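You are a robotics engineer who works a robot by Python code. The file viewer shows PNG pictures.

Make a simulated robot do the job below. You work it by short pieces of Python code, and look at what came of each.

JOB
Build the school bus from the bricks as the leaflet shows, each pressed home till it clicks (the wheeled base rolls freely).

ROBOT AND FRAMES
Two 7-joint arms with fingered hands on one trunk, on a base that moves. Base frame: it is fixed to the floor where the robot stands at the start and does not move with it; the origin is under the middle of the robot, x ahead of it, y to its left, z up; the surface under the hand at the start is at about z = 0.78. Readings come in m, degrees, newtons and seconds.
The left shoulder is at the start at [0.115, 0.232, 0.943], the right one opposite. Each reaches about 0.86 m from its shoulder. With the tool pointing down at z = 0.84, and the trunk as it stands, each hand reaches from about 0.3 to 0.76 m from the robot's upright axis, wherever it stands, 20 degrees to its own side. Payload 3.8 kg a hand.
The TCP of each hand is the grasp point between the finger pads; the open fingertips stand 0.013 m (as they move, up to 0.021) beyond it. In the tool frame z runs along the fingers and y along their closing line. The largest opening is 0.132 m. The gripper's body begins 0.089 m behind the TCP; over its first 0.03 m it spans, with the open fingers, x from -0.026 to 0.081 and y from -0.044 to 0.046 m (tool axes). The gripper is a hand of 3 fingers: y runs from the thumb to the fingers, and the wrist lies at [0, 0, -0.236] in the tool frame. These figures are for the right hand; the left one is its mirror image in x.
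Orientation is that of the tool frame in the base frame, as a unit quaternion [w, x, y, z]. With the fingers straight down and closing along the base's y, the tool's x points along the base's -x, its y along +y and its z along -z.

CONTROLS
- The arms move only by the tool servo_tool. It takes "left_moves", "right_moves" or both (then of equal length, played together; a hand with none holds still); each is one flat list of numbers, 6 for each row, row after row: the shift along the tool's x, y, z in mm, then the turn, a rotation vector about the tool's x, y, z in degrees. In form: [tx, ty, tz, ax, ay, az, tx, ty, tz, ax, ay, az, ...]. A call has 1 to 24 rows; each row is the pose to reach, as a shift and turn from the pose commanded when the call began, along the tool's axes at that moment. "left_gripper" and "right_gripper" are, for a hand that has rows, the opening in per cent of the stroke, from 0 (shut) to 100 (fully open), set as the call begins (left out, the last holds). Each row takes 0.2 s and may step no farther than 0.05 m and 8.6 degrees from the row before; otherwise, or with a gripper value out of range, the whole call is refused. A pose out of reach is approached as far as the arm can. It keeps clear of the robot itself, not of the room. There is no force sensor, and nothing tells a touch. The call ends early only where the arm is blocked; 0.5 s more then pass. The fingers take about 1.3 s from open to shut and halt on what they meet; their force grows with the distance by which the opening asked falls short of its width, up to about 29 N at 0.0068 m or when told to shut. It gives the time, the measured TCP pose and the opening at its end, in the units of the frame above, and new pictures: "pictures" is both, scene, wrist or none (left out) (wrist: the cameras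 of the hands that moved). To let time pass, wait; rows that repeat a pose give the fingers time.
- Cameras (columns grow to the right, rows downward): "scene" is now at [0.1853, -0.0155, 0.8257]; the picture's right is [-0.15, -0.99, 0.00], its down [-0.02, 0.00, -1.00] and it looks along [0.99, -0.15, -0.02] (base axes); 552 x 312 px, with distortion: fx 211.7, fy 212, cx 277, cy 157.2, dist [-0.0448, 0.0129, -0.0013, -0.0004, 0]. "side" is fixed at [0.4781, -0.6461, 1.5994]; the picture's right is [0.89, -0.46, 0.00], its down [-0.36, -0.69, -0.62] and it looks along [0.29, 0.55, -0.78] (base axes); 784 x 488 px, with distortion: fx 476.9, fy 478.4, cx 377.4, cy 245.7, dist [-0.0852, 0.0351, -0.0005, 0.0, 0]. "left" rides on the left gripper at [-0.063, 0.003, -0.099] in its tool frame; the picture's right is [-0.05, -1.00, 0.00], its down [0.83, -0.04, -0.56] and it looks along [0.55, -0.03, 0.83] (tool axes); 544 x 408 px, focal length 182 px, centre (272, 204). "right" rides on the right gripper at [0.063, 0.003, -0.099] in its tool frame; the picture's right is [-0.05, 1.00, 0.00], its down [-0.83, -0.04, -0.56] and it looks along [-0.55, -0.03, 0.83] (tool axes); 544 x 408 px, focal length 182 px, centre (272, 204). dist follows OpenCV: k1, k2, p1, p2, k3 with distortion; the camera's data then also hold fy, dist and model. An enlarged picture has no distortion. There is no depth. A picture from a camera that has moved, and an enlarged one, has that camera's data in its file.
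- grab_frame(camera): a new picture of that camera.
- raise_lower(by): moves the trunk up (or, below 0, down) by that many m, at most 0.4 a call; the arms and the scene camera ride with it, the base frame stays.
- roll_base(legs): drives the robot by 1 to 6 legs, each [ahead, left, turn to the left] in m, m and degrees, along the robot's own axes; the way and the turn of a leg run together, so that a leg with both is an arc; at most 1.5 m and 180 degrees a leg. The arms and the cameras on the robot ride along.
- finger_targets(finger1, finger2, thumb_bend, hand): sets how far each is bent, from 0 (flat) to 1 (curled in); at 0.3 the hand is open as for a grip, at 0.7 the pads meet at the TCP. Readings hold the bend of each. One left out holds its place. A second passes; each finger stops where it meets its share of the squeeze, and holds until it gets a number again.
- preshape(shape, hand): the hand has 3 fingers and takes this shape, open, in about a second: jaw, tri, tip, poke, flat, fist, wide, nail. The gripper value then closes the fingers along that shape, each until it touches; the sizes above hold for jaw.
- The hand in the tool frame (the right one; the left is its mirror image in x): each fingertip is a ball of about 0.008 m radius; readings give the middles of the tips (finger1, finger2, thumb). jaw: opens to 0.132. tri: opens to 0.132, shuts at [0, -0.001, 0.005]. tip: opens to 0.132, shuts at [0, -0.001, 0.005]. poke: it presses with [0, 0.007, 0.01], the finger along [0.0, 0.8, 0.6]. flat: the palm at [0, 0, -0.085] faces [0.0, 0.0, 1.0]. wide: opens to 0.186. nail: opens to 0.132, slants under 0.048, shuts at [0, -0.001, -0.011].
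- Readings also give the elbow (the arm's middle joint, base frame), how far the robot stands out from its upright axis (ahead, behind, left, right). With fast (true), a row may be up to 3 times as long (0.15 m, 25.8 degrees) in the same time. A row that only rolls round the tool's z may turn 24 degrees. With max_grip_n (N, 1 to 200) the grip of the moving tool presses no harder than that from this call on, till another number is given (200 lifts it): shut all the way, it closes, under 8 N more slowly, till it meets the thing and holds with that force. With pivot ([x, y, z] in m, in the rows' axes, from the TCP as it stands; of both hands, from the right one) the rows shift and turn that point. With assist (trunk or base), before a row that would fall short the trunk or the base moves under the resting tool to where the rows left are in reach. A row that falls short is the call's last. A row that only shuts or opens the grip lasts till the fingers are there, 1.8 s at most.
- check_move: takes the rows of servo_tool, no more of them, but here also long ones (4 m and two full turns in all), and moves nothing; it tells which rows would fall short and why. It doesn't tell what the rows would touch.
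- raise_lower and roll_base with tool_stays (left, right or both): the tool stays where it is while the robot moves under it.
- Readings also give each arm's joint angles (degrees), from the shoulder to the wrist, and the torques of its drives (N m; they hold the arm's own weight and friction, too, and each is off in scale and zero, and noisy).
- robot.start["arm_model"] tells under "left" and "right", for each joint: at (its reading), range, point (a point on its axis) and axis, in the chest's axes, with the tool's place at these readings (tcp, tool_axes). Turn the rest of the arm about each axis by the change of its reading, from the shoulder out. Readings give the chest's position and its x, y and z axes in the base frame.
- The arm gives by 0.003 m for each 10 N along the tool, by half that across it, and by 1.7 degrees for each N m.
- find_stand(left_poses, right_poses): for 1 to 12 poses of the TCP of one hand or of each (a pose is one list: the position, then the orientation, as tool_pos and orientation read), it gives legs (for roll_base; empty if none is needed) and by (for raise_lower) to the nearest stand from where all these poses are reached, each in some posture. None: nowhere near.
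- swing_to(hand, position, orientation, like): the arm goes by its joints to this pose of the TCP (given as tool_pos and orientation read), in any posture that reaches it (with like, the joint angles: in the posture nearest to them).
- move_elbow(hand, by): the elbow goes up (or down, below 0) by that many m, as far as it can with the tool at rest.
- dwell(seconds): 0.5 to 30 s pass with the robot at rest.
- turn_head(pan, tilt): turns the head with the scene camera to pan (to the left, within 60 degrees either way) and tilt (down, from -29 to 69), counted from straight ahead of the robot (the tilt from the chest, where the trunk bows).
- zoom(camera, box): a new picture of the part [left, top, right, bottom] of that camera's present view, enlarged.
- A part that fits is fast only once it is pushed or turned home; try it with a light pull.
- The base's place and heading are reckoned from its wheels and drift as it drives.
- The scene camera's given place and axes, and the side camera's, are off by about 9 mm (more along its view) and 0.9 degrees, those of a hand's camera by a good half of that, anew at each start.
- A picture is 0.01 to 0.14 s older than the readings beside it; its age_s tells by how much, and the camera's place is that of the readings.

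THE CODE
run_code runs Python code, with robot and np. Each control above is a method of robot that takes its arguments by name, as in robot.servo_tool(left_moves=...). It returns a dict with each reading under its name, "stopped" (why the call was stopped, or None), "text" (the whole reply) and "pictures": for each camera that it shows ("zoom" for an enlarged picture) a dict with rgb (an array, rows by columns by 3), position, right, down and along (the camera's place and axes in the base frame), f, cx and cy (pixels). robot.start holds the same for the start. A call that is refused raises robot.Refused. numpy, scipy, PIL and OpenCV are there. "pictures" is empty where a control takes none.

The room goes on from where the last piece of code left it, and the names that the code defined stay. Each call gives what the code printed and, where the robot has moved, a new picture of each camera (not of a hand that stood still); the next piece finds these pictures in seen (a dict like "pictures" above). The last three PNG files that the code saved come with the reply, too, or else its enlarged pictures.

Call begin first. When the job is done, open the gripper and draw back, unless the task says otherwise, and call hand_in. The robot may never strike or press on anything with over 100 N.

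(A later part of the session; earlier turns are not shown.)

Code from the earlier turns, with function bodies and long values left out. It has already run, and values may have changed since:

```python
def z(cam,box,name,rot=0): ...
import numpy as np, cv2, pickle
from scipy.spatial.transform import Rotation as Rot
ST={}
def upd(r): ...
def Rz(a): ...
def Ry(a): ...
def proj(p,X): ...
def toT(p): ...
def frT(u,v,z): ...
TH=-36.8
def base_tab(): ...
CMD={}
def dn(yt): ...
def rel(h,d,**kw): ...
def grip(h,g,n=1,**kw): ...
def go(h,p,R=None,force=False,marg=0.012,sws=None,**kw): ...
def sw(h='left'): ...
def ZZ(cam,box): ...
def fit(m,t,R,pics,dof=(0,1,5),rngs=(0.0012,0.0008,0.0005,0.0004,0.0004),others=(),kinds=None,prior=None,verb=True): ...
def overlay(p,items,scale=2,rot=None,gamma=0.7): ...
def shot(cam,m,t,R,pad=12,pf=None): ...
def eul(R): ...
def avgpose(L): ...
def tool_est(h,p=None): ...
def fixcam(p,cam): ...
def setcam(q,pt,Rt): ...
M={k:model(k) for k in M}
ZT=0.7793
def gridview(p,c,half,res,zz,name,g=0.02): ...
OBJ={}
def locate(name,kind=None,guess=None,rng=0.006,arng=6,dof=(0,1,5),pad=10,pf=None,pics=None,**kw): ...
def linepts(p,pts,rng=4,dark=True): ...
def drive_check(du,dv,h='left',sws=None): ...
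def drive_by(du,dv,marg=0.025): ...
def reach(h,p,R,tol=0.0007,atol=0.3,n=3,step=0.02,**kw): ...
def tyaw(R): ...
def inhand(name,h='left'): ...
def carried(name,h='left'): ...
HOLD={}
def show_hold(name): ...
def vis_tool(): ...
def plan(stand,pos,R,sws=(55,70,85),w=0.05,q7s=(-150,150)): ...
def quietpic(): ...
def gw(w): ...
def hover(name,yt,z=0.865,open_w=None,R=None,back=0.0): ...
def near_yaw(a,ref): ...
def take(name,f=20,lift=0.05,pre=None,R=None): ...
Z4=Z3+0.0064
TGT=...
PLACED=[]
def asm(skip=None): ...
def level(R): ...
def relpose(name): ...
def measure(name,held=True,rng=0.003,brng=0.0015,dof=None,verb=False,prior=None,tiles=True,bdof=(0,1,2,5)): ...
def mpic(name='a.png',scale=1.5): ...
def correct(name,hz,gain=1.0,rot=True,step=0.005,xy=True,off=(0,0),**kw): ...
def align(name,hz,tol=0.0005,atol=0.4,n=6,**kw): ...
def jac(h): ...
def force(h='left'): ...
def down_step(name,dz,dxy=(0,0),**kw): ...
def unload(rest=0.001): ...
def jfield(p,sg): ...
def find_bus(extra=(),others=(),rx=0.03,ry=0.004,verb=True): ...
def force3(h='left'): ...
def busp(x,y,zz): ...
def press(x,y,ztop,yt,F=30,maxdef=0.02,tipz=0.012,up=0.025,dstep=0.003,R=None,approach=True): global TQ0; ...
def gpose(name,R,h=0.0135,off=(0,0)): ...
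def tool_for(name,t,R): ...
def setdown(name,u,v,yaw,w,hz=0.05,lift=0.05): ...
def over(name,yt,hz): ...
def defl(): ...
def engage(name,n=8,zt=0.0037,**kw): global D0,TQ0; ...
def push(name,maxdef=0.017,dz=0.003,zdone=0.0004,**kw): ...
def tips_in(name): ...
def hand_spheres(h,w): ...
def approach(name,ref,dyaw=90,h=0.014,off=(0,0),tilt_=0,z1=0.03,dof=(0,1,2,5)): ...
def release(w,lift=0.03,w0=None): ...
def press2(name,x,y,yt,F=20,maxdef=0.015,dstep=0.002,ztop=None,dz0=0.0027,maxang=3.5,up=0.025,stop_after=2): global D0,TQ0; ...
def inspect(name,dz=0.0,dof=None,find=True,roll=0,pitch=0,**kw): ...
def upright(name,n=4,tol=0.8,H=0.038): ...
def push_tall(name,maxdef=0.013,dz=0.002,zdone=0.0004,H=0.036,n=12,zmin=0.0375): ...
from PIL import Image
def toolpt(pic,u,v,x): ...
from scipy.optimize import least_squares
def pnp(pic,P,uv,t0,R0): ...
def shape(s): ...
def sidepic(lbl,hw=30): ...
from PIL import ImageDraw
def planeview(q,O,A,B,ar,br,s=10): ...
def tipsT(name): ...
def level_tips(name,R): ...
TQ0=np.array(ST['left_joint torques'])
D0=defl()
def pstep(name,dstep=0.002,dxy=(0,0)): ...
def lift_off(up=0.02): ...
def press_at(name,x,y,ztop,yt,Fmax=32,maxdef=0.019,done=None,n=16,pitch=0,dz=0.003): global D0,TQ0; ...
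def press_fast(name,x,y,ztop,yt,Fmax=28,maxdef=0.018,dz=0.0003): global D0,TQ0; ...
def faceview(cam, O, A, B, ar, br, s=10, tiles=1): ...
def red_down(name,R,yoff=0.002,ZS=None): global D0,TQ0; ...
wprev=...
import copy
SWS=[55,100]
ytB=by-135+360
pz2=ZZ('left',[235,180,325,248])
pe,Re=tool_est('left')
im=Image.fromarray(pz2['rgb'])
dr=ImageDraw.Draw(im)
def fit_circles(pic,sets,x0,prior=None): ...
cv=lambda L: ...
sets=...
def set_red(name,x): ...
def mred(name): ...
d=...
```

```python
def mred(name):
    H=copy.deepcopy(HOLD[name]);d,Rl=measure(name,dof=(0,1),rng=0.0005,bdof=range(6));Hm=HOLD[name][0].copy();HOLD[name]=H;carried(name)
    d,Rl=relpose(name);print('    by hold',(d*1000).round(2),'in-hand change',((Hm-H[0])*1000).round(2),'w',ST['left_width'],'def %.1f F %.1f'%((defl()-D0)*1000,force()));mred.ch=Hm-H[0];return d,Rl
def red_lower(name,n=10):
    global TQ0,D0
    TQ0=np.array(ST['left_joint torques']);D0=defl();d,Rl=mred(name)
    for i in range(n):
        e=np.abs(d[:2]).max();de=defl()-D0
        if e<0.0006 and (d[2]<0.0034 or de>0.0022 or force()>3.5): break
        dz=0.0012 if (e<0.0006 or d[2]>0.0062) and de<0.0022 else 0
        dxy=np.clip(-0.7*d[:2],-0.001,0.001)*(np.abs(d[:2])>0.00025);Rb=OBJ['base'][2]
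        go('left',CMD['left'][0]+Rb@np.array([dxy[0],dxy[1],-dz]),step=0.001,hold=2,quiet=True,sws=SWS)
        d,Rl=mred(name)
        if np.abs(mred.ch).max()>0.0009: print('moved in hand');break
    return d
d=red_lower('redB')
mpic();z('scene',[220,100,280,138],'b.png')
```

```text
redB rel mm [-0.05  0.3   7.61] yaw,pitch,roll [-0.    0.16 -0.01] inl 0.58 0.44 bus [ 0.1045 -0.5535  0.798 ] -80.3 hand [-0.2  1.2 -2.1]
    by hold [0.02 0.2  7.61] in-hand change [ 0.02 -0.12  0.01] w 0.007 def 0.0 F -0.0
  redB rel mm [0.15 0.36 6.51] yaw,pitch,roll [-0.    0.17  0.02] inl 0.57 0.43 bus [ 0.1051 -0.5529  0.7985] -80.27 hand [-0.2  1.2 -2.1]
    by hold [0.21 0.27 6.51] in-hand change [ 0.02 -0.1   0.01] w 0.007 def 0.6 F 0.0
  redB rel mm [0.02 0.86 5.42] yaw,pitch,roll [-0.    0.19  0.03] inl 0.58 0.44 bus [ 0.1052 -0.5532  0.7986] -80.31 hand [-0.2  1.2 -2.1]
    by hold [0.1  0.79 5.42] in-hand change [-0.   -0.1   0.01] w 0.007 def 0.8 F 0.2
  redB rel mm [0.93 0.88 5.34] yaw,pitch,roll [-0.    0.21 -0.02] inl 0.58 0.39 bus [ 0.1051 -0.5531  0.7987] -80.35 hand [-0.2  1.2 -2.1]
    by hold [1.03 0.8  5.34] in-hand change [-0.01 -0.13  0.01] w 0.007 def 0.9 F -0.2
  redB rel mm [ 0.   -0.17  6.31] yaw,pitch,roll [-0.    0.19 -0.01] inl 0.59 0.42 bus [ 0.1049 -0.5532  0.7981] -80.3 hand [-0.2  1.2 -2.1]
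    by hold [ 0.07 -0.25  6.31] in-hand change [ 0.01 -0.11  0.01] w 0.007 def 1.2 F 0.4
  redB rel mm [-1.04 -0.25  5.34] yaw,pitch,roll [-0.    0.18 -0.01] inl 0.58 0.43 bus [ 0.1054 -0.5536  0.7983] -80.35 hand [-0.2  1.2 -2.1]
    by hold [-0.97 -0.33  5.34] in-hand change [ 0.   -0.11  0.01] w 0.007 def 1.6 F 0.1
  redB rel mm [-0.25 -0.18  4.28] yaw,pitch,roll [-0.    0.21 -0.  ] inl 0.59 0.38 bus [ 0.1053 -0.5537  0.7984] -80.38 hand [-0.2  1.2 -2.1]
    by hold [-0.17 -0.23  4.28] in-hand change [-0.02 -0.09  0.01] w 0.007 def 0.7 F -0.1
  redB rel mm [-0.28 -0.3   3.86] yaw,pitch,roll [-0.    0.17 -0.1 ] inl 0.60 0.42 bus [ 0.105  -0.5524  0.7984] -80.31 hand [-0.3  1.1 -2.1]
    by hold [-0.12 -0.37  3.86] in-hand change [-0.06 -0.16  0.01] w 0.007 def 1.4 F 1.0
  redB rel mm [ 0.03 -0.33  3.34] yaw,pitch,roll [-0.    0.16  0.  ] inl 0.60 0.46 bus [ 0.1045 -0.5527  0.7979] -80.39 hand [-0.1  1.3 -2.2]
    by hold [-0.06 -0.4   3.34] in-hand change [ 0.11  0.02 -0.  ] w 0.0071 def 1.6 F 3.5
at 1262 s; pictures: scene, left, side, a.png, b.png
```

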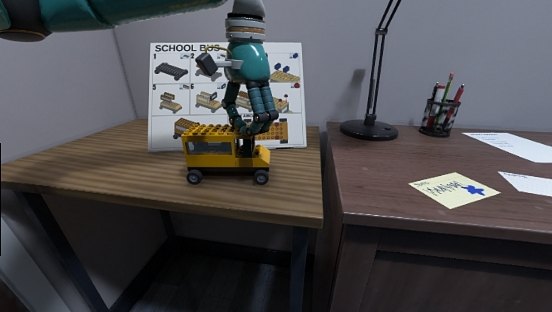

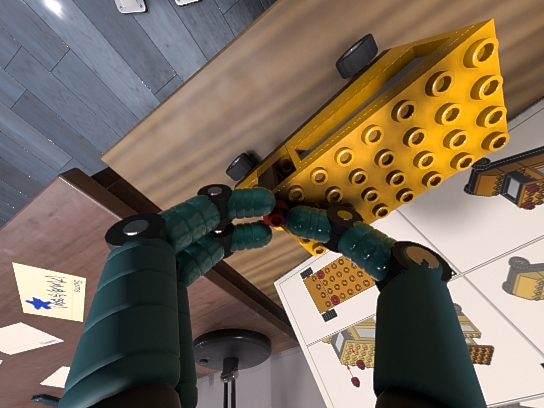

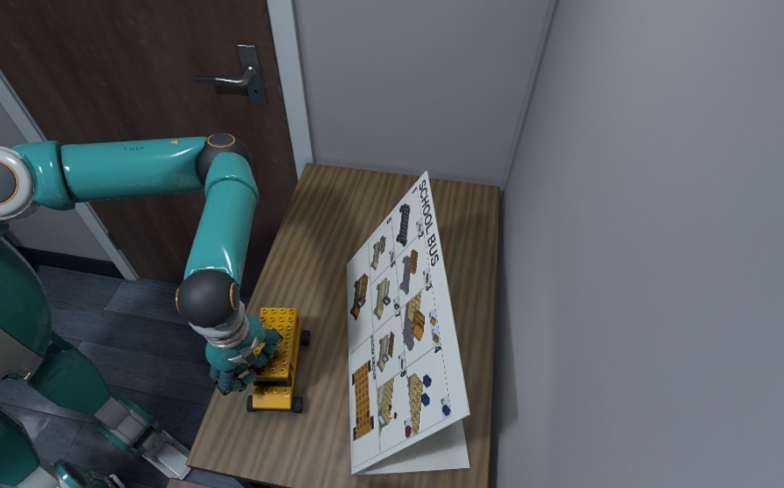

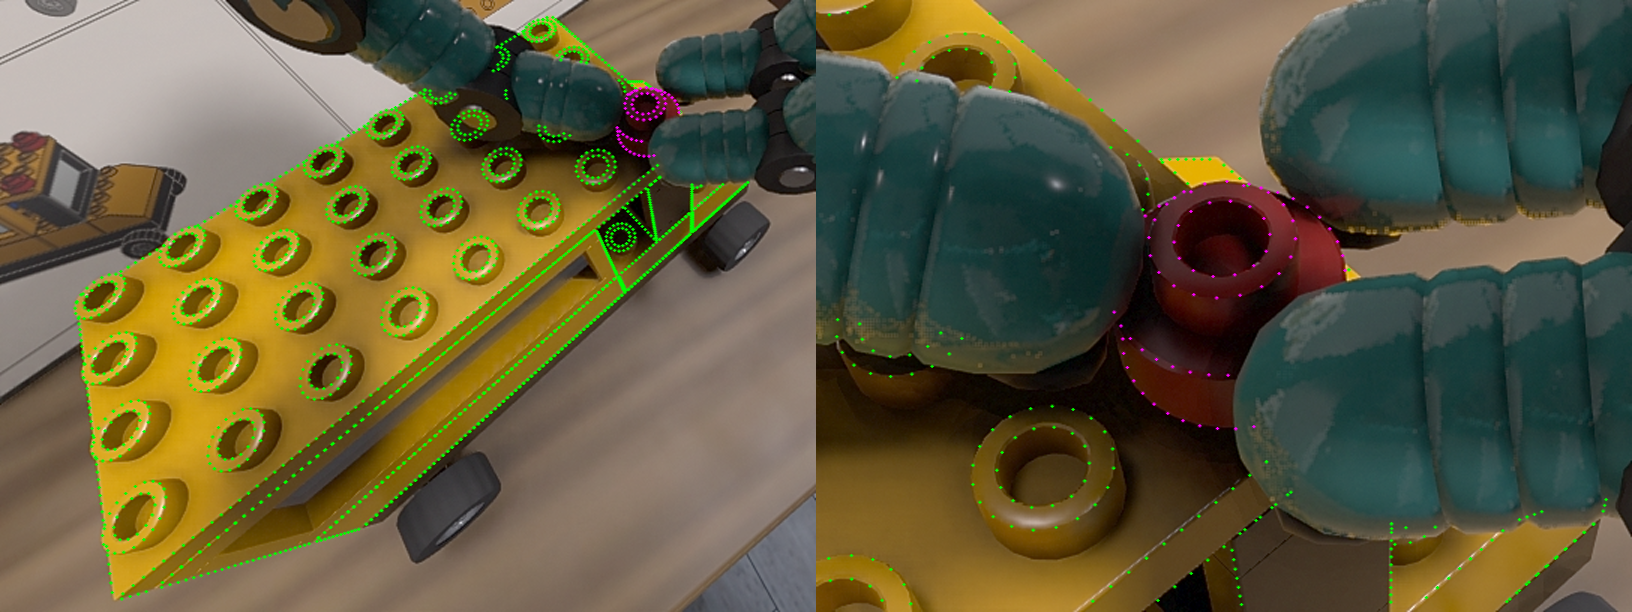

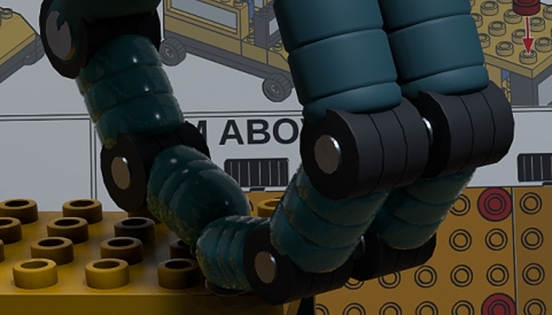

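```python
for i in range(4):
    go('left',CMD['left'][0]+[0,0,-0.0012],step=0.001,hold=2,quiet=True,sws=SWS)
    d,Rl=mred('redB');print(ST['left_fingertips'])
    if force()>8 or d[2]<0.0003 or np.abs(mred.ch).max()>0.0009: break
mpic();z('scene',[220,100,280,138],'b.png')
```

```text
redB rel mm [ 0.66 -0.72  2.75] yaw,pitch,roll [-0.    0.14  0.03] inl 0.59 0.29 bus [ 0.1052 -0.5536  0.7985] -80.39 hand [ 0.1  1.9 -2.2]
    by hold [ 0.02 -0.45  2.75] in-hand change [ 0.26  0.64 -0.04] w 0.0062 def 2.9 F 3.5
[[-0.0115, 0.0101, -0.0106], [0.0121, 0.0102, -0.0114], [0.0002, -0.013, -0.0124]]
  redB rel mm [ 0.88 -1.03  1.63] yaw,pitch,roll [-0.    0.14  0.11] inl 0.58 0.27 bus [ 0.1057 -0.5542  0.7993] -80.36 hand [-0.   2.4 -2.2]
    by hold [-0.05 -0.39  1.63] in-hand change [ 0.19  1.11 -0.06] w 0.0062 def 3.7 F 4.7
[[-0.0115, 0.0101, -0.0106], [0.0121, 0.0102, -0.0114], [0.0002, -0.013, -0.0124]]
at 1263 s; pictures: scene, side, a.png, b.png
```

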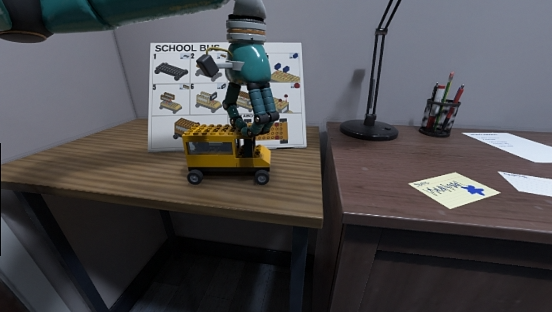

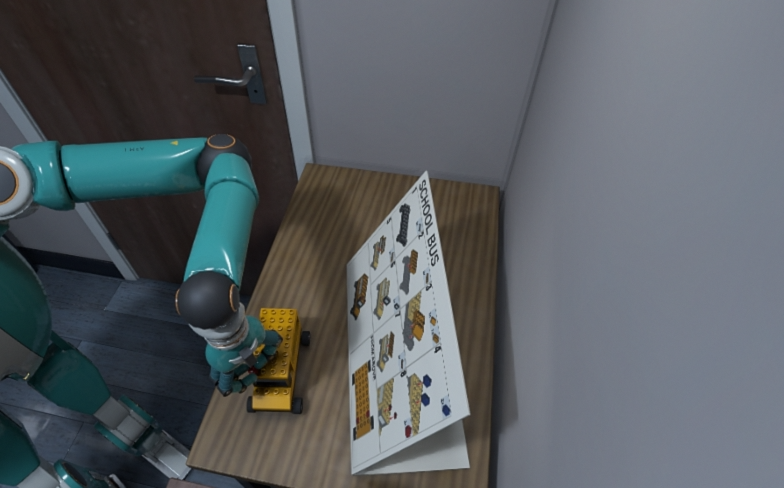

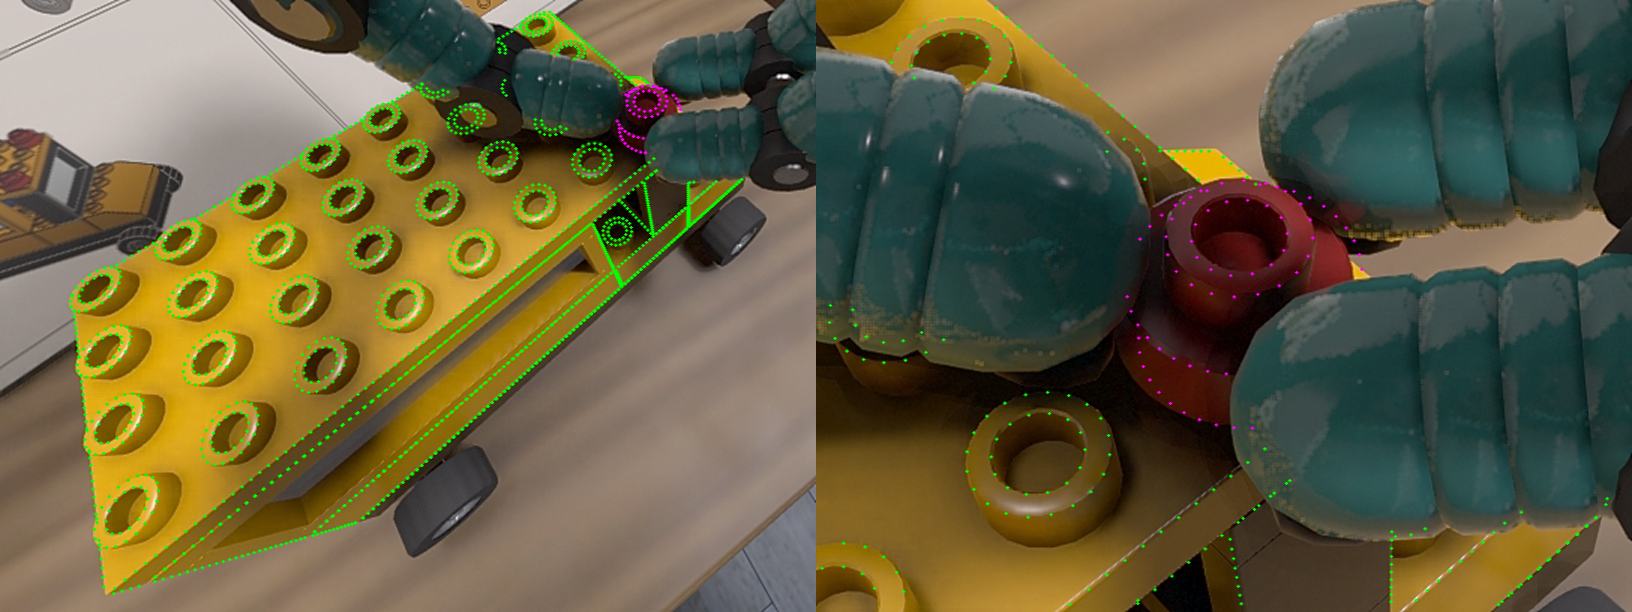

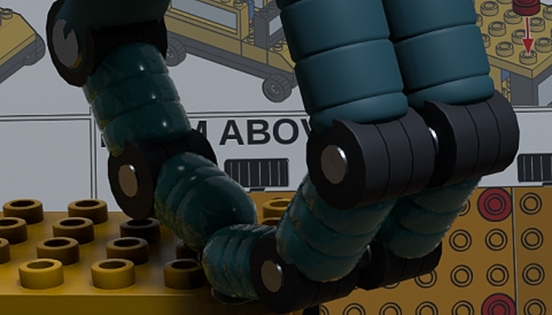

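```python
go('left',CMD['left'][0]+[0,0,0.002],step=0.001,hold=2,quiet=True,sws=SWS)
print('def %.1f F %.1f'%((defl()-D0)*1000,force()))
grip('left',gw(0.013),n=2);grip('left',gw(0.024),n=2)
rel('left',[0,0,0.006],step=0.002,sws=SWS,hold=2)
grip('left',gw(0.034))
inspect('redB',0.002,dof=range(5),bdof=range(6));mpic()
z('scene',[220,100,280,138],'b.png')
```

```text
def 1.8 F 0.7
width 0.0117 tips [[-0.0116, 0.0134, -0.0099], [0.0117, 0.0145, -0.0104], [-0.0001, -0.0158, -0.0128]]
width 0.0253 tips [[-0.0122, 0.0199, -0.0096], [0.0124, 0.0199, -0.01], [0.0005, -0.0229, -0.0122]]
left at [ 0.0903 -0.5963  0.882 ] err [ 0.9 -1.9  0.7] [-0.25 -0.06  0.02] elb [-0.02 -0.33  1.07] J [ 64  71 -37 111 -99 102 130]
width 0.0318 tips [[-0.0115, 0.0251, -0.0095], [0.0113, 0.025, -0.0102], [0.0, -0.0256, -0.0126]]
  bus [ 0.1064 -0.5547  0.7988] -80.04 moved [ 0.7  0.6 -0.4] score 0.61 next 0.48 inl 0.59
  redB rel mm [-0.28 -0.14  1.95] yaw,pitch,roll [-0.    6.62  4.79] inl 0.60 0.52 bus [ 0.1065 -0.5549  0.799 ] -80.1 hand
at 1269 s; pictures: scene, left, side, a.png, b.png
```

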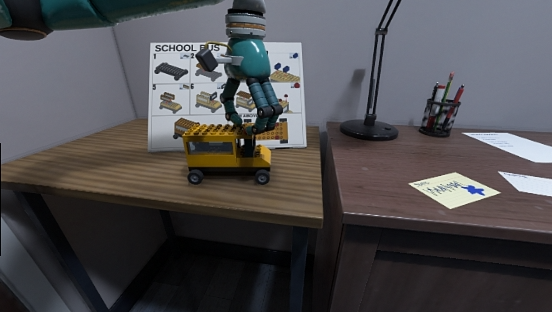

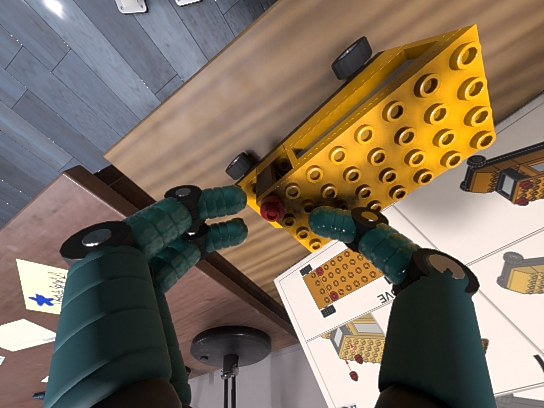

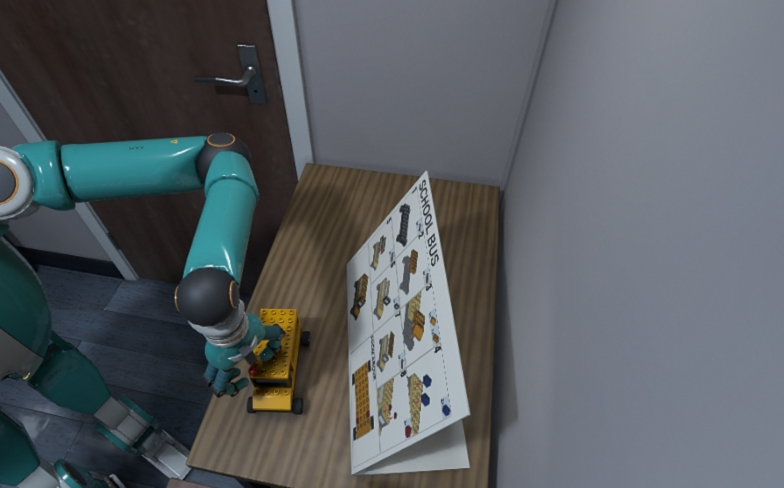

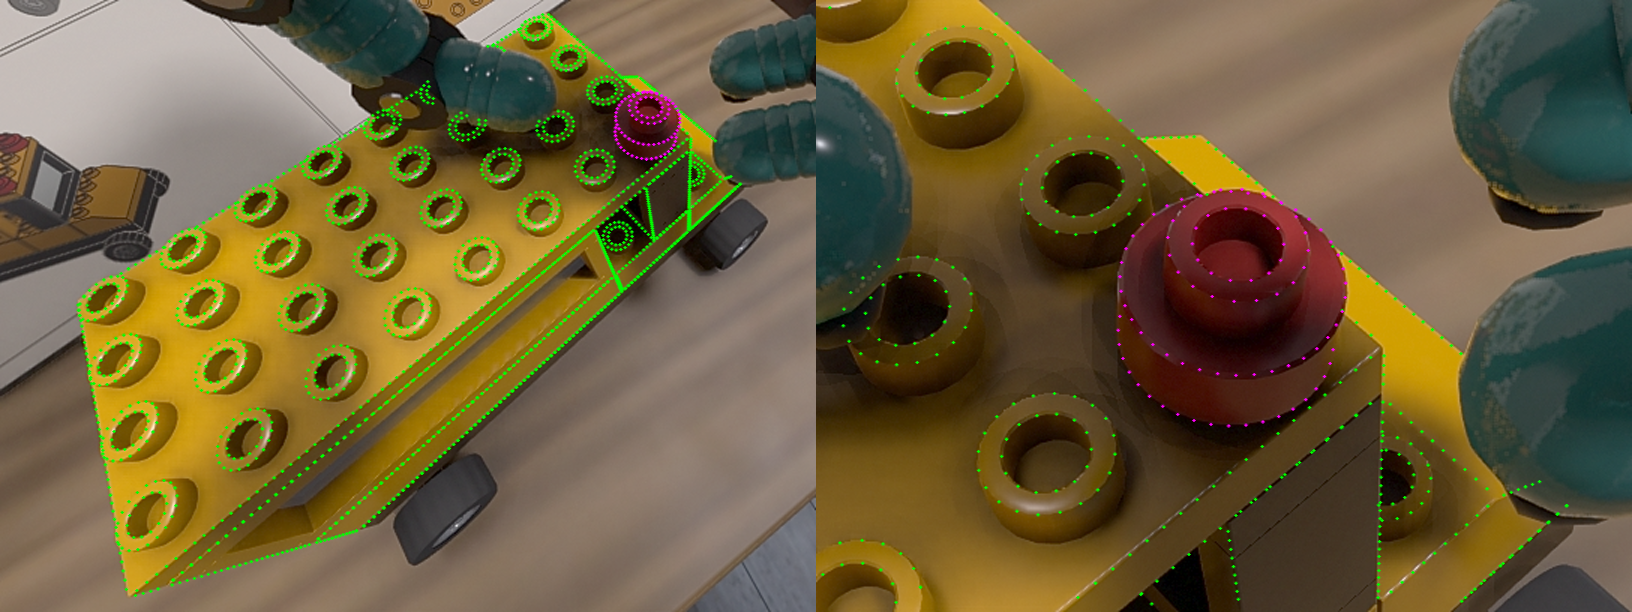

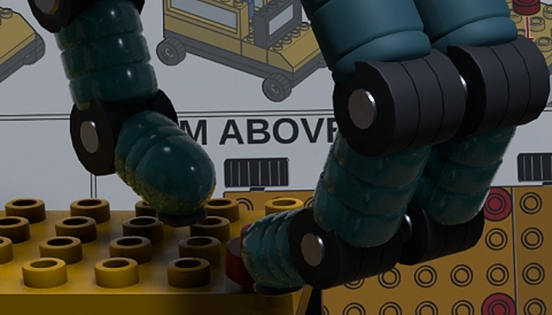

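```python
def nail_press(name,yt,Fmax=7,dz=0.002,bias=0.001):
    global TQ0,D0
    R=dn(yt);th=np.array(ST['left_fingertips'][2]);nail=np.array([0.0,th[1]+0.0015,th[2]+0.0092])
    def tgt(h): return busp(TGT[name][0],TGT[name][1],Z4+0.0104+h)-R@(nail+[0,bias,0])
    pc=CMD['left'][0].copy();pc[2]=max(pc[2],tgt(dz+0.008)[2]);go('left',pc,R,step=0.005,sws=SWS,quiet=True)
    reach('left',tgt(dz+0.005),R,tol=0.0007,n=3,step=0.006)
    find_bus()
    if fit.info['inl']<0.4: raise RuntimeError('bus lost')
    reach('left',tgt(dz+0.003),R,tol=0.0006,n=2,step=0.004)
    TQ0=np.array(ST['left_joint torques']);D0=defl()
    for i in range(12):
        go('left',CMD['left'][0]+[0,0,-0.0012],step=0.001,hold=2,quiet=True,sws=SWS)
        pe,Re=tool_est('left');th=np.array(ST['left_fingertips'][2]);_,tb,Rb=OBJ['base']
        q=Rb.T@(pe+Re@(th+[0,0.0015,0.0092])-tb)-np.array([TGT[name][0],TGT[name][1],Z4+0.0104])
        print('nail',(q*1000).round(1),'def %.1f F %.1f'%((defl()-D0)*1000,force()))
        if force()>Fmax or defl()-D0>0.005 or q[2]<-0.003: break
    upd(robot.dwell(seconds=0.5));z('scene',[220,100,280,138],'b.png')
    lift_off(0.012)
nail_press('redB',ytB)
grip('left',gw(0.045))
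go('left',busp(0.040,-0.024,Z4+0.022),dn(ytB),sws=SWS,hold=2)
inspect('redB',0.0,dof=range(5),bdof=range(6));mpic()
z('scene',[228,112,268,137],'c.png')
```

```text
left at [ 0.0753 -0.6169  0.8896] off [-0.8  0.7 -0.3] 0.34 n 3 elb [-0.01 -0.34  1.07] J [ 65  70 -36 113 -97 101 133]
  bus [ 0.1055 -0.5548  0.7985] -80.06 moved [-0.3 -1.  -0.5] score 0.63 next 0.46 inl 0.61
left at [ 0.0755 -0.6163  0.8873] off [0.5 0.7 0. ] 0.44 n 2 elb [-0.01 -0.34  1.07] J [ 65  70 -36 113 -98 101 133]
nail [-1.5  0.7  5.2] def 1.2 F -1.1
nail [-0.3  0.9  4.2] def 1.4 F -0.2
nail [-0.4  0.3  2.8] def 1.4 F 1.2
nail [-0.5  1.3  2.3] def 1.7 F 1.6
nail [-1.4  0.9  1.8] def 2.4 F 3.3
nail [-0.3  0.9  1.1] def 2.9 F 5.4
nail [-0.6  0.8  1.4] def 4.3 F 8.2
width 0.0429 tips [[-0.0133, 0.0311, -0.0094], [0.0118, 0.031, -0.0098], [-0.0002, -0.032, -0.0124]]
left at [ 0.0909 -0.6014  0.8968] err [-0.2 -3.7 -0.5] [-0.29 -0.21 -0.03] elb [-0.02 -0.33  1.08] J [ 64  72 -34 111 -96 101 129]
  bus [ 0.1071 -0.5567  0.7987] -80.13 moved [2.2 1.2 0.2] score 0.64 next 0.46 inl 0.63
  redB rel mm [-0.86 -1.11  1.94] yaw,pitch,roll [ 0.    0.44 -0.49] inl 0.64 0.58 bus [ 0.1072 -0.557   0.799 ] -80.16 hand
at 1287 s; pictures: scene, left, side, b.png, a.png, c.png
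```

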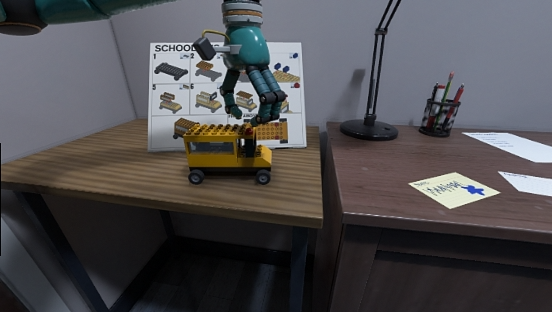

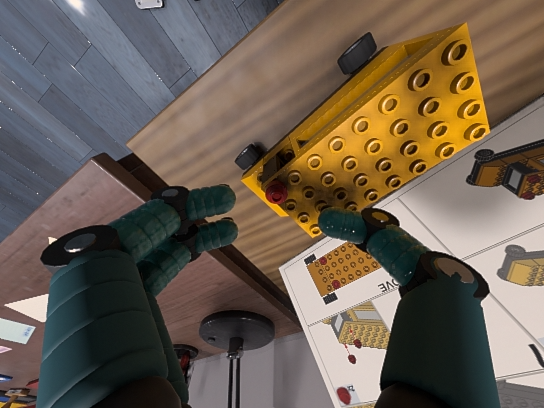

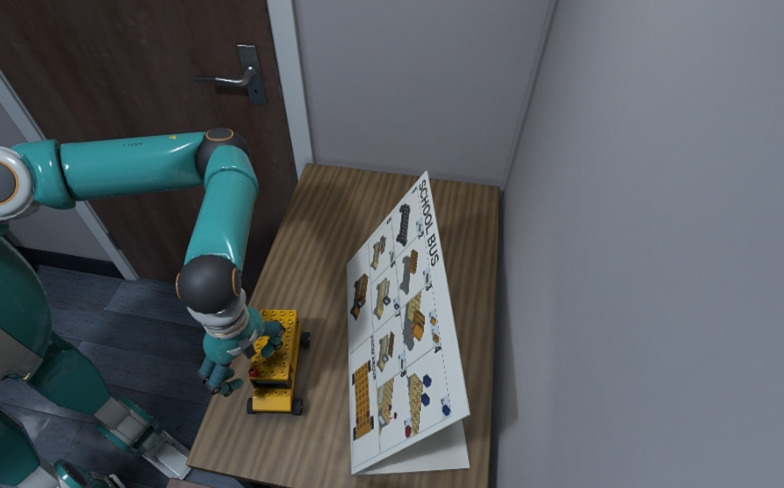

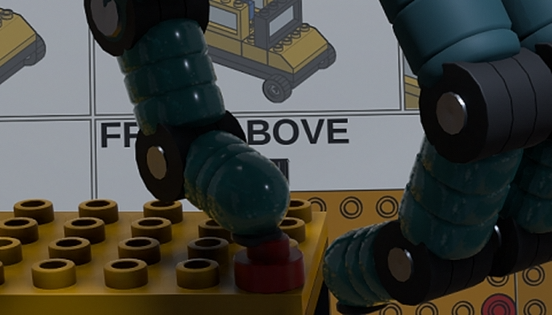

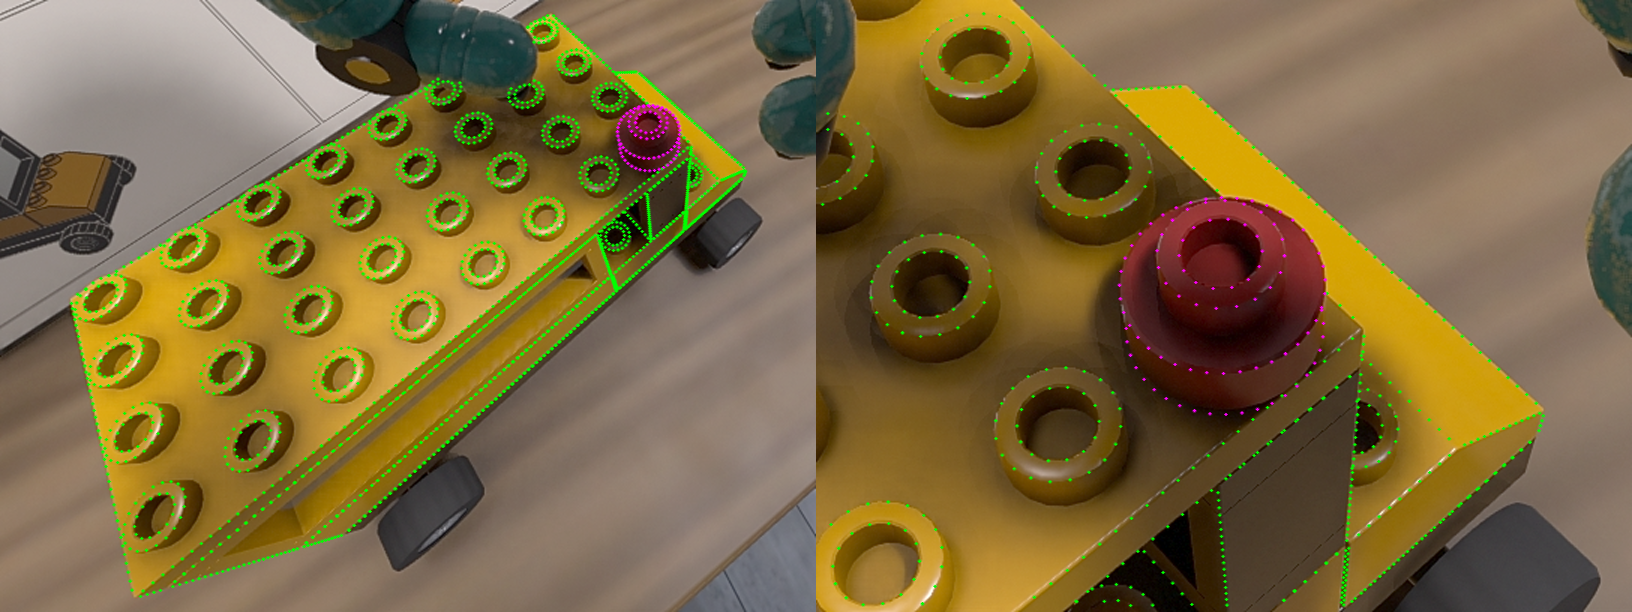

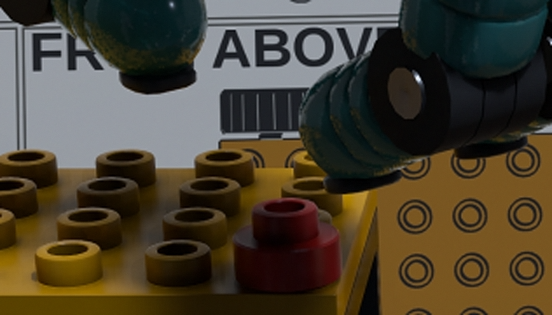

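```python
def red_height(name):
    _,tb,Rb=OBJ['base'];t=tb+Rb@np.array(TGT[name]);m=M['red']
    pics=[shot('left',m,t,Rb,10,None)]
    t2,R2=fit(m,t,Rb,pics,dof=(2,3,4),rngs=(0.0015,0.001,0.0008,0.0005,0.0004,0.0004))
    print(name,'rel',((Rb.T@(t2-t))*1000).round(2),eul(R2),eul(Rb));OBJ[name]=('red',t2,R2)
    return overlay(pics[0],[(m,t,Rb)],1)
red_height('redB').save('a.png')
PLACED.append('redB')
faceview('scene',(0,-0.024,0),(1,0,0),(0,0,-1),(10,60),(-95,-65),s=20).save('b.png')
s_=tuple(base_tab())
for st_ in [(-0.417,-0.581,-24.5),(-0.40,-0.57,-24.5)]:
    for lean in (0,10,15):
        print(lean);plan(st_,(0.276,-0.216,0.777),dn(90)@Ry(lean),sws=(45,60),w=0.03,q7s=(0,))
    plan(st_,(0.22,-0.15,0.777),dn(90),sws=(45,60),w=0.03,q7s=(0,))
print(toT(frT(0,0,0)+(dn(90)@Ry(10))[:,2]))
```

```text
fit red n 77/96 med 0.53 inl 0.47 sd(mm,mrad) [ 0.14 10.61  6.71]
redB rel [-0.   -0.   -0.02] [-80.16  -0.27   0.24] [-80.16  -0.16   0.13]
0
   (-0.417, -0.581, -24.5) (0.276, -0.216, 0.777) sw 45 e 0.0 d 0.569 [  93.   86. -113.   59.  -55.   58.    6.] {'hand-leaf': -0.002, 'arm-leaf': 0.011}
   (-0.417, -0.581, -24.5) (0.276, -0.216, 0.777) sw 59 e 0.0 d 0.569 [ 75.  87. -82.  59. -69.  65.  11.] {'hand-leaf': -0.002, 'arm-leaf': 0.012}
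10
   (-0.417, -0.581, -24.5) (0.276, -0.216, 0.777) sw 45 e 0.0 d 0.584 [  86.   86. -106.   52.  -41.   61.   -7.] {'hand-leaf': 0.032, 'arm-leaf': 0.041}
   (-0.417, -0.581, -24.5) (0.276, -0.216, 0.777) sw 60 e 0.0 d 0.583 [ 70.  86. -78.  52. -57.  67.  -1.] {'hand-leaf': 0.032, 'arm-leaf': 0.042}
15
   (-0.417, -0.581, -24.5) (0.276, -0.216, 0.777) sw 44 e 0.0 d 0.592 [  82.   85. -103.   47.  -35.   64.  -13.] {'hand-leaf': 0.034}
   (-0.417, -0.581, -24.5) (0.276, -0.216, 0.777) sw 60 e 0.0 d 0.592 [ 67.  85. -76.  47. -51.  69.  -7.] {'hand-leaf': 0.034}
   (-0.417, -0.581, -24.5) (0.22, -0.15, 0.777) sw 45 e 0.0 d 0.544 [  85.   98. -106.   69.  -58.   55.    3.] {}
   (-0.417, -0.581, -24.5) (0.22, -0.15, 0.777) sw 60 e 0.0 d 0.545 [ 46.  96. -55.  69. -72.  64.   8.] {}
0
   (-0.4, -0.57, -24.5) (0.276, -0.216, 0.777) sw 44 e 0.0 d 0.550 [  97.   89. -116.   67.  -57.   55.   11.] {'hand-leaf': -0.002, 'arm-leaf': 0.012}
   (-0.4, -0.57, -24.5) (0.276, -0.216, 0.777) sw 59 e 0.0 d 0.549 [ 74.  90. -81.  67. -71.  63.  16.] {'hand-leaf': -0.002, 'arm-leaf': 0.013}
10
   (-0.4, -0.57, -24.5) (0.276, -0.216, 0.777) sw 45 e 0.0 d 0.564 [  89.   90. -110.   61.  -44.   57.   -3.] {'hand-leaf': 0.032, 'arm-leaf': 0.043}
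   (-0.4, -0.57, -24.5) (0.276, -0.216, 0.777) sw 59 e 0.0 d 0.564 [ 67.  90. -75.  61. -59.  64.   4.] {'hand-leaf': 0.032, 'arm-leaf': 0.045}
15
   (-0.4, -0.57, -24.5) (0.276, -0.216, 0.777) sw 44 e 0.0 d 0.573 [  84.   89. -105.   57.  -37.   59.   -9.] {'hand-leaf': 0.034}
   (-0.4, -0.57, -24.5) (0.276, -0.216, 0.777) sw 59 e 0.0 d 0.573 [ 64.  89. -72.  57. -53.  65.  -2.] {'hand-leaf': 0.034}
   (-0.4, -0.57, -24.5) (0.22, -0.15, 0.777) sw 44 e 0.0 d 0.524 [  89.  101. -111.   76.  -61.   52.    8.] {}
   (-0.4, -0.57, -24.5) (0.22, -0.15, 0.777) sw 59 e 0.0 d 0.526 [ 36.  98. -46.  76. -73.  62.  13.] {}
[-0.     -0.1736 -0.9848]
at 1287 s; pictures: a.png, b.png
```

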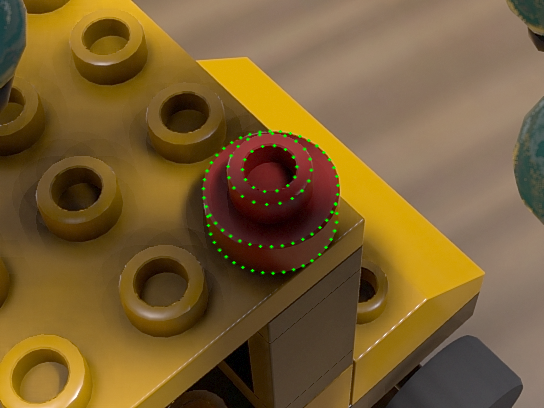

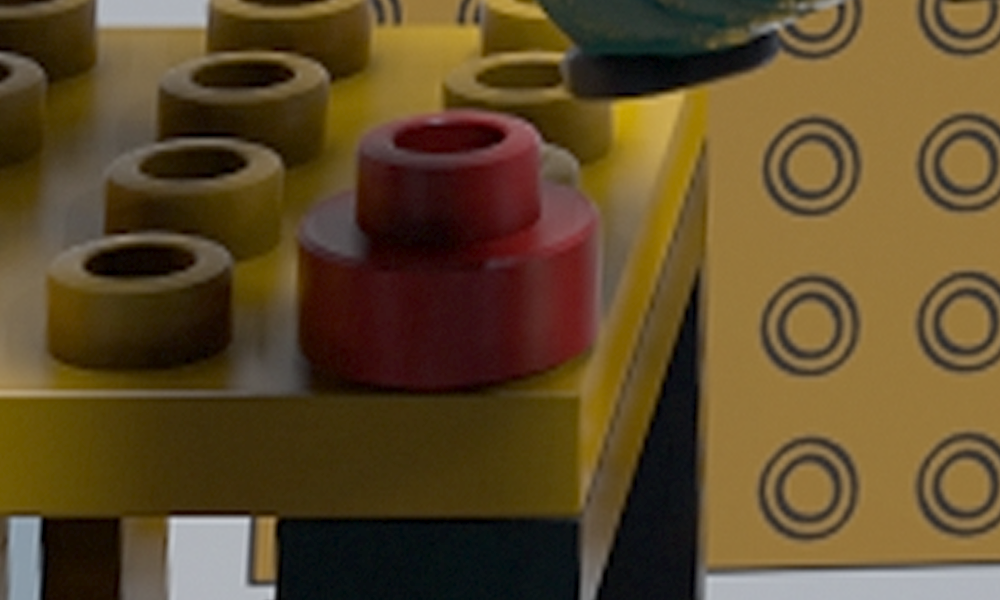

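```python
go('left',frT(0.085,-0.60,0.96),dn(110),sws=SWS,grip=gw(0.026))
u_,v_,_=base_tab();drive_by(-0.417-u_,-0.581-v_)
go('left',frT(0.10,-0.40,0.95),dn(95),sws=[55,95])
go('left',frT(0.10,-0.28,0.93),dn(90),sws=[50,90])
SWS=[45,75]
go('left',frT(0.18,-0.16,0.90),dn(90),sws=SWS)
RLn=dn(90)@Ry(9)
go('left',frT(0.265,-0.195,0.83),RLn,sws=SWS,hold=2)
im=locate('redA','red',(0.276,-0.216,0),rng=0.012,dof=(0,1));im.save('a.png');print(sw(),ST['left_width'])
```

```text
left at [ 0.0864 -0.6009  0.959 ] err [ 0.6 -1.5 -1. ] [-0.23  0.12  0.06] elb [-0.02 -0.33  1.13] J [ 75  77 -40 111 -87 102  96]
drive clearances {}
base (np.float64(-0.4158), np.float64(-0.5764), -24.400000000000006)
left [ 0.1189 -0.4954  0.9583] elb [ 0.0158 -0.2231  1.1301]
left at [ 0.1019 -0.4005  0.9518] err [ 1.2 -1.5  1.8] [-0.14 -0.21 -0.05] elb [-0.05 -0.14  1.18] J [ 59  98 -34 118 -80  90  70]
left at [ 0.1022 -0.2818  0.9292] err [ 0.7 -2.8 -0.8] [-0.21 -0.1   0.19] elb [-0.13 -0.13  1.28] J [ 46 121 -44 115 -68  65  39]
left at [ 0.1816 -0.1626  0.9012] err [-0.3 -3.1  1.2] [-0.05 -0.15  0.19] elb [-0.1  -0.12  1.23] J [ 43 112 -49  84 -66  69  14]
left at [ 0.2646 -0.1992  0.8333] err [-2.8 -3.1  3.3] [ 0.22  0.09 -0.09] elb [-0.03 -0.16  1.12] J [ 54  87 -46  55 -74  78   4]
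fit red n 69/93 med 0.35 inl 0.61 sd(mm,mrad) [0.05 0.05]
   redA [ 0.2779 -0.2201  0.7793] [0. 0. 0.]
78.7 0.0256
at 1296 s; pictures: scene, right, left, side, a.png
```

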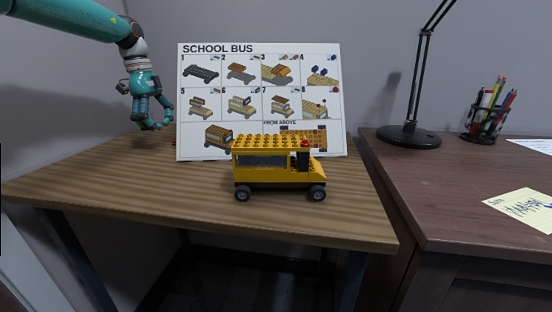

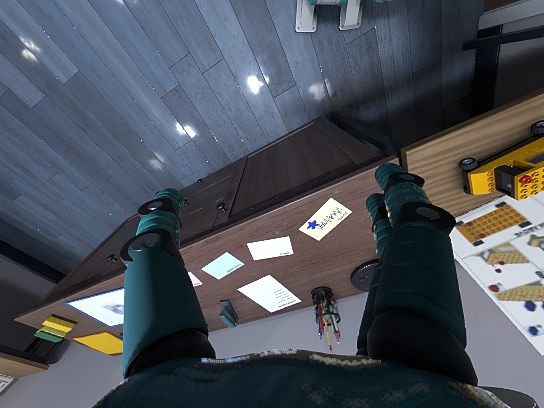

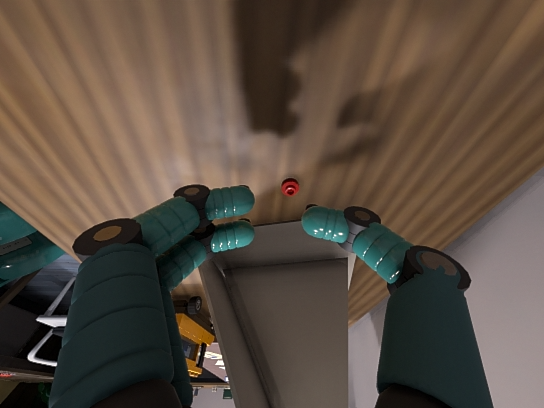

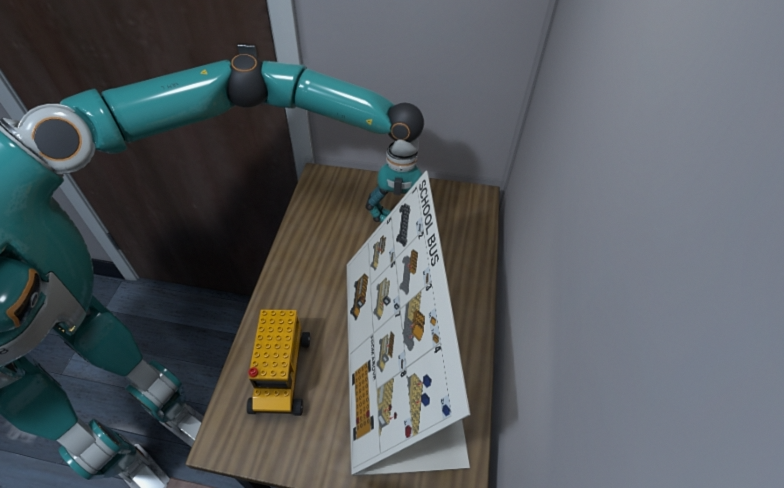

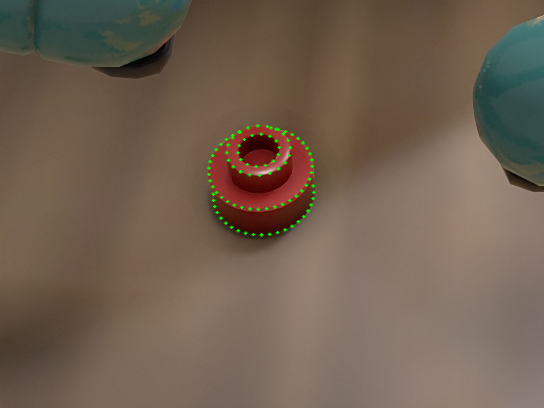

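```python
SWS=[45,82]
def tgtA(h): return np.r_[OBJ['redA'][1][:2],ZT+h]-RLn@np.array([0,0.002,-0.0023])
reach('left',tgtA(0.02),RLn,tol=0.0012,n=2,step=0.01)
locate('redA',rng=0.003,dof=(0,1))
reach('left',tgtA(0.004),RLn,tol=0.0007,n=3,step=0.005)
locate('redA',rng=0.002,dof=(0,1));tips_in('redA')
grip('left',gw(0.009),n=4,max_grip_n=3)
im=locate('redA',rng=0.003,dof=(0,1));tips_in('redA');inhand('redA')
zc=CMD['left'][0][2];pc=toT(CMD['left'][0])
go('left',frT(pc[0]-0.01,pc[1]+0.02,zc),sws=SWS,step=0.004,hold=2)
pz=ZZ('left',[225,170,335,253]);Image.fromarray(pz['rgb']).save('a.png')
```

```text
left at [ 0.2804 -0.2207  0.7968] off [ 0.3 -0.4 -0.3] 0.15 n 2 elb [-0.01 -0.18  1.1 ] J [ 57  80 -48  49 -78  77   4]
fit red n 74/90 med 0.66 inl 0.42 sd(mm,mrad) [0.05 0.06]
   redA [ 0.2783 -0.2189  0.7793] [0. 0. 0.]
left at [ 0.2798 -0.2189  0.7796] off [-0.2  0.6 -1.4] 0.31 n 3 elb [-0.01 -0.19  1.08] J [ 57  78 -48  46 -78  76   2]
fit red n 76/89 med 0.86 inl 0.38 sd(mm,mrad) [0.05 0.06]
   redA [ 0.2774 -0.2195  0.7793] [0. 0. 0.]
tips [array([-18.6,  14.2,   9.1]), array([-18.9, -10. ,  12.5]), array([25.7,  1.8, 12.8])] cmd-est [ 1.   1.5 -0.5]
width 0.0093 tips [[-0.0122, 0.0131, -0.0116], [0.0129, 0.013, -0.0116], [-0.0004, -0.0149, -0.0115]]
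fit red n 61/72 med 0.74 inl 0.39 sd(mm,mrad) [0.05 0.07]
   redA [ 0.2781 -0.2187  0.7793] [0. 0. 0.]
tips [array([-11.2,  13.4,   9.8]), array([-11.1, -11.4,  13.8]), array([16.8,  1.7, 11.5])] cmd-est [ 1.1  1.8 -0.4]
left at [ 0.2682 -0.1972  0.7794] err [-1.1  0.8  0.3] [0.11 0.17 0.  ] elb [-0.02 -0.18  1.09] J [ 54  80 -47  48 -76  75   0]
at 1304 s; pictures: scene, left, side, a.png
```

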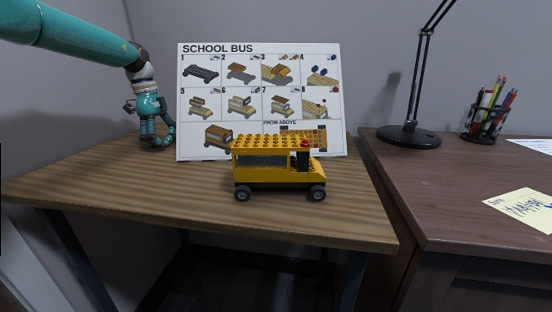

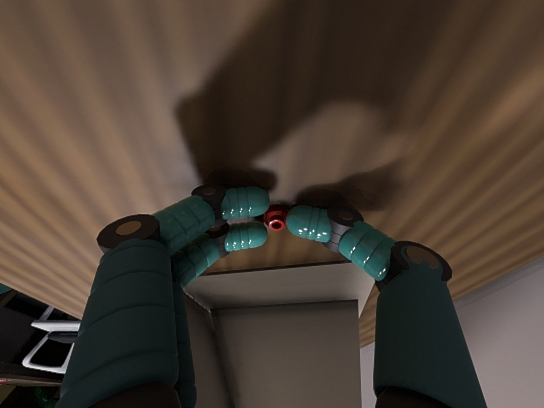

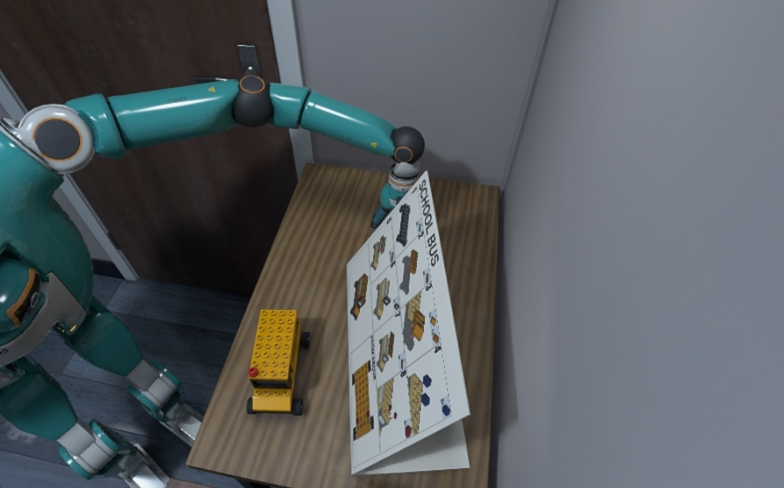

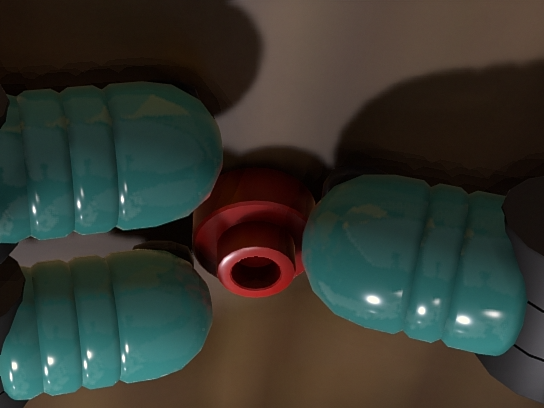

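```python
go('left',frT(0.238,-0.155,zc),sws=SWS,step=0.005,hold=2)
carried('redA');OBJ['redA']=('red',np.r_[OBJ['redA'][1][:2],ZT],Rz(TH))
grip('left',gw(0.026),n=3,max_grip_n=5)
rel('left',[0,0,0.016],step=0.006,sws=SWS,hold=1)
go('left',CMD['left'][0],dn(90),sws=SWS,hold=2)
locate('redA',rng=0.005,dof=(0,1));print(fit.info['inl'])
im=red_down('redA',dn(90))
for i in range(6):
    grip('left',0,n=2,max_grip_n=5)
    if i and abs(ST['left_width']-wprev)<0.0004 and ST['left_width']<0.0095: break
    wprev=ST['left_width']
print('F %.1f def %.1f'%(force(),(defl()-D0)*1000))
pz0=ZZ('left',[235,180,325,248]);Image.fromarray(pz0['rgb']).save('b.png')
if 0.005<ST['left_width']<0.0095:
    rel('left',[0,0,0.024],step=0.008,sws=SWS,hold=3)
    print(ST['left_width'],ST['left_fingertips'])
    pz=ZZ('left',[235,180,325,248]);Image.fromarray(pz['rgb']).save('a.png')
```

```text
left at [ 0.2386 -0.1565  0.7804] err [-0.4 -1.5  1.3] [0.06 0.01 0.01] elb [-0.04 -0.15  1.1 ] J [ 44  86 -45  52 -70  72  -3]
width 0.0257 tips [[-0.012, 0.0205, -0.011], [0.0114, 0.022, -0.0097], [0.0003, -0.0211, -0.013]]
left at [ 0.237  -0.1567  0.7982] err [-1.8 -0.7  3.1] [0.06 0.01 0.01] elb [-0.05 -0.14  1.12] J [ 44  88 -44  54 -69  73  -2]
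left at [ 0.2375 -0.1566  0.7979] err [-1.3 -1.   2.8] [-0.15  0.05  0.03] elb [-0.05 -0.14  1.12] J [ 47  90 -48  62 -79  71   8]
fit red n 87/96 med 0.54 inl 0.54 sd(mm,mrad) [0.04 0.04]
   redA [ 0.2383 -0.1605  0.7793] [0. 0. 0.]
0.5416666666666666
left at [ 0.2406 -0.16    0.7965] off [ 0.5  0.2 -0.5] 0.21 n 2 elb [-0.04 -0.14  1.12] J [ 48  89 -48  62 -79  72   9]
fit red n 75/95 med 0.38 inl 0.59 sd(mm,mrad) [0.04 0.04]
   redA [ 0.2379 -0.1598  0.7793] [0. 0. 0.]
left at [ 0.2408 -0.1597  0.7817] off [ 0.7 -0.5 -0.3] 0.41 n 3 elb [-0.04 -0.15  1.11] J [ 47  88 -48  61 -80  70   9]
fit red n 80/95 med 0.56 inl 0.47 sd(mm,mrad) [0.04 0.04]
   redA [ 0.2381 -0.1598  0.7793] [0. 0. 0.]
tips [array([-17.8,  12.1,  13.5]), array([-19.3, -11.3,  12. ]), array([23.8, -0.3, 15.4])] cmd-est [ 0.6  0.9 -1.4]
tcp h 1.3 def 0.4 F 0.3
tcp h -0.5 def 0.1 F 0.8
tcp h -2.1 def -0.0 F 1.8
tcp h -2.2 def 1.4 F 3.3
fit red n 82/92 med 0.63 inl 0.50 sd(mm,mrad) [0.04 0.04]
   redA [ 0.2383 -0.1604  0.7793] [0. 0. 0.]
tips [array([-17.3,  12.1,   8.8]), array([-17.8, -11.6,   8.5]), array([24.3, -0.2, 10.8])] cmd-est [ 0.3  1.7 -2.8]
width 0.0125 tips [[-0.0128, 0.012, -0.0109], [0.0118, 0.0134, -0.0114], [-0.0001, -0.0152, -0.0123]]
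width 0.007 tips [[-0.0126, 0.0087, -0.011], [0.0123, 0.011, -0.0115], [0.0001, -0.0133, -0.013]]
width 0.0071 tips [[-0.0126, 0.0087, -0.011], [0.0123, 0.011, -0.0115], [0.0001, -0.0133, -0.013]]
F 3.4 def 1.1
left at [ 0.2409 -0.1592  0.7997] err [-0.2 -0.5  1.4] [ 0.3  -0.15 -0.01] elb [-0.04 -0.14  1.12] J [ 48  90 -48  62 -80  72   9]
0.0069 [[-0.0126, 0.0087, -0.011], [0.0123, 0.011, -0.0115], [0.0001, -0.0133, -0.013]]
at 1322 s; pictures: scene, left, side, b.png, a.png
```

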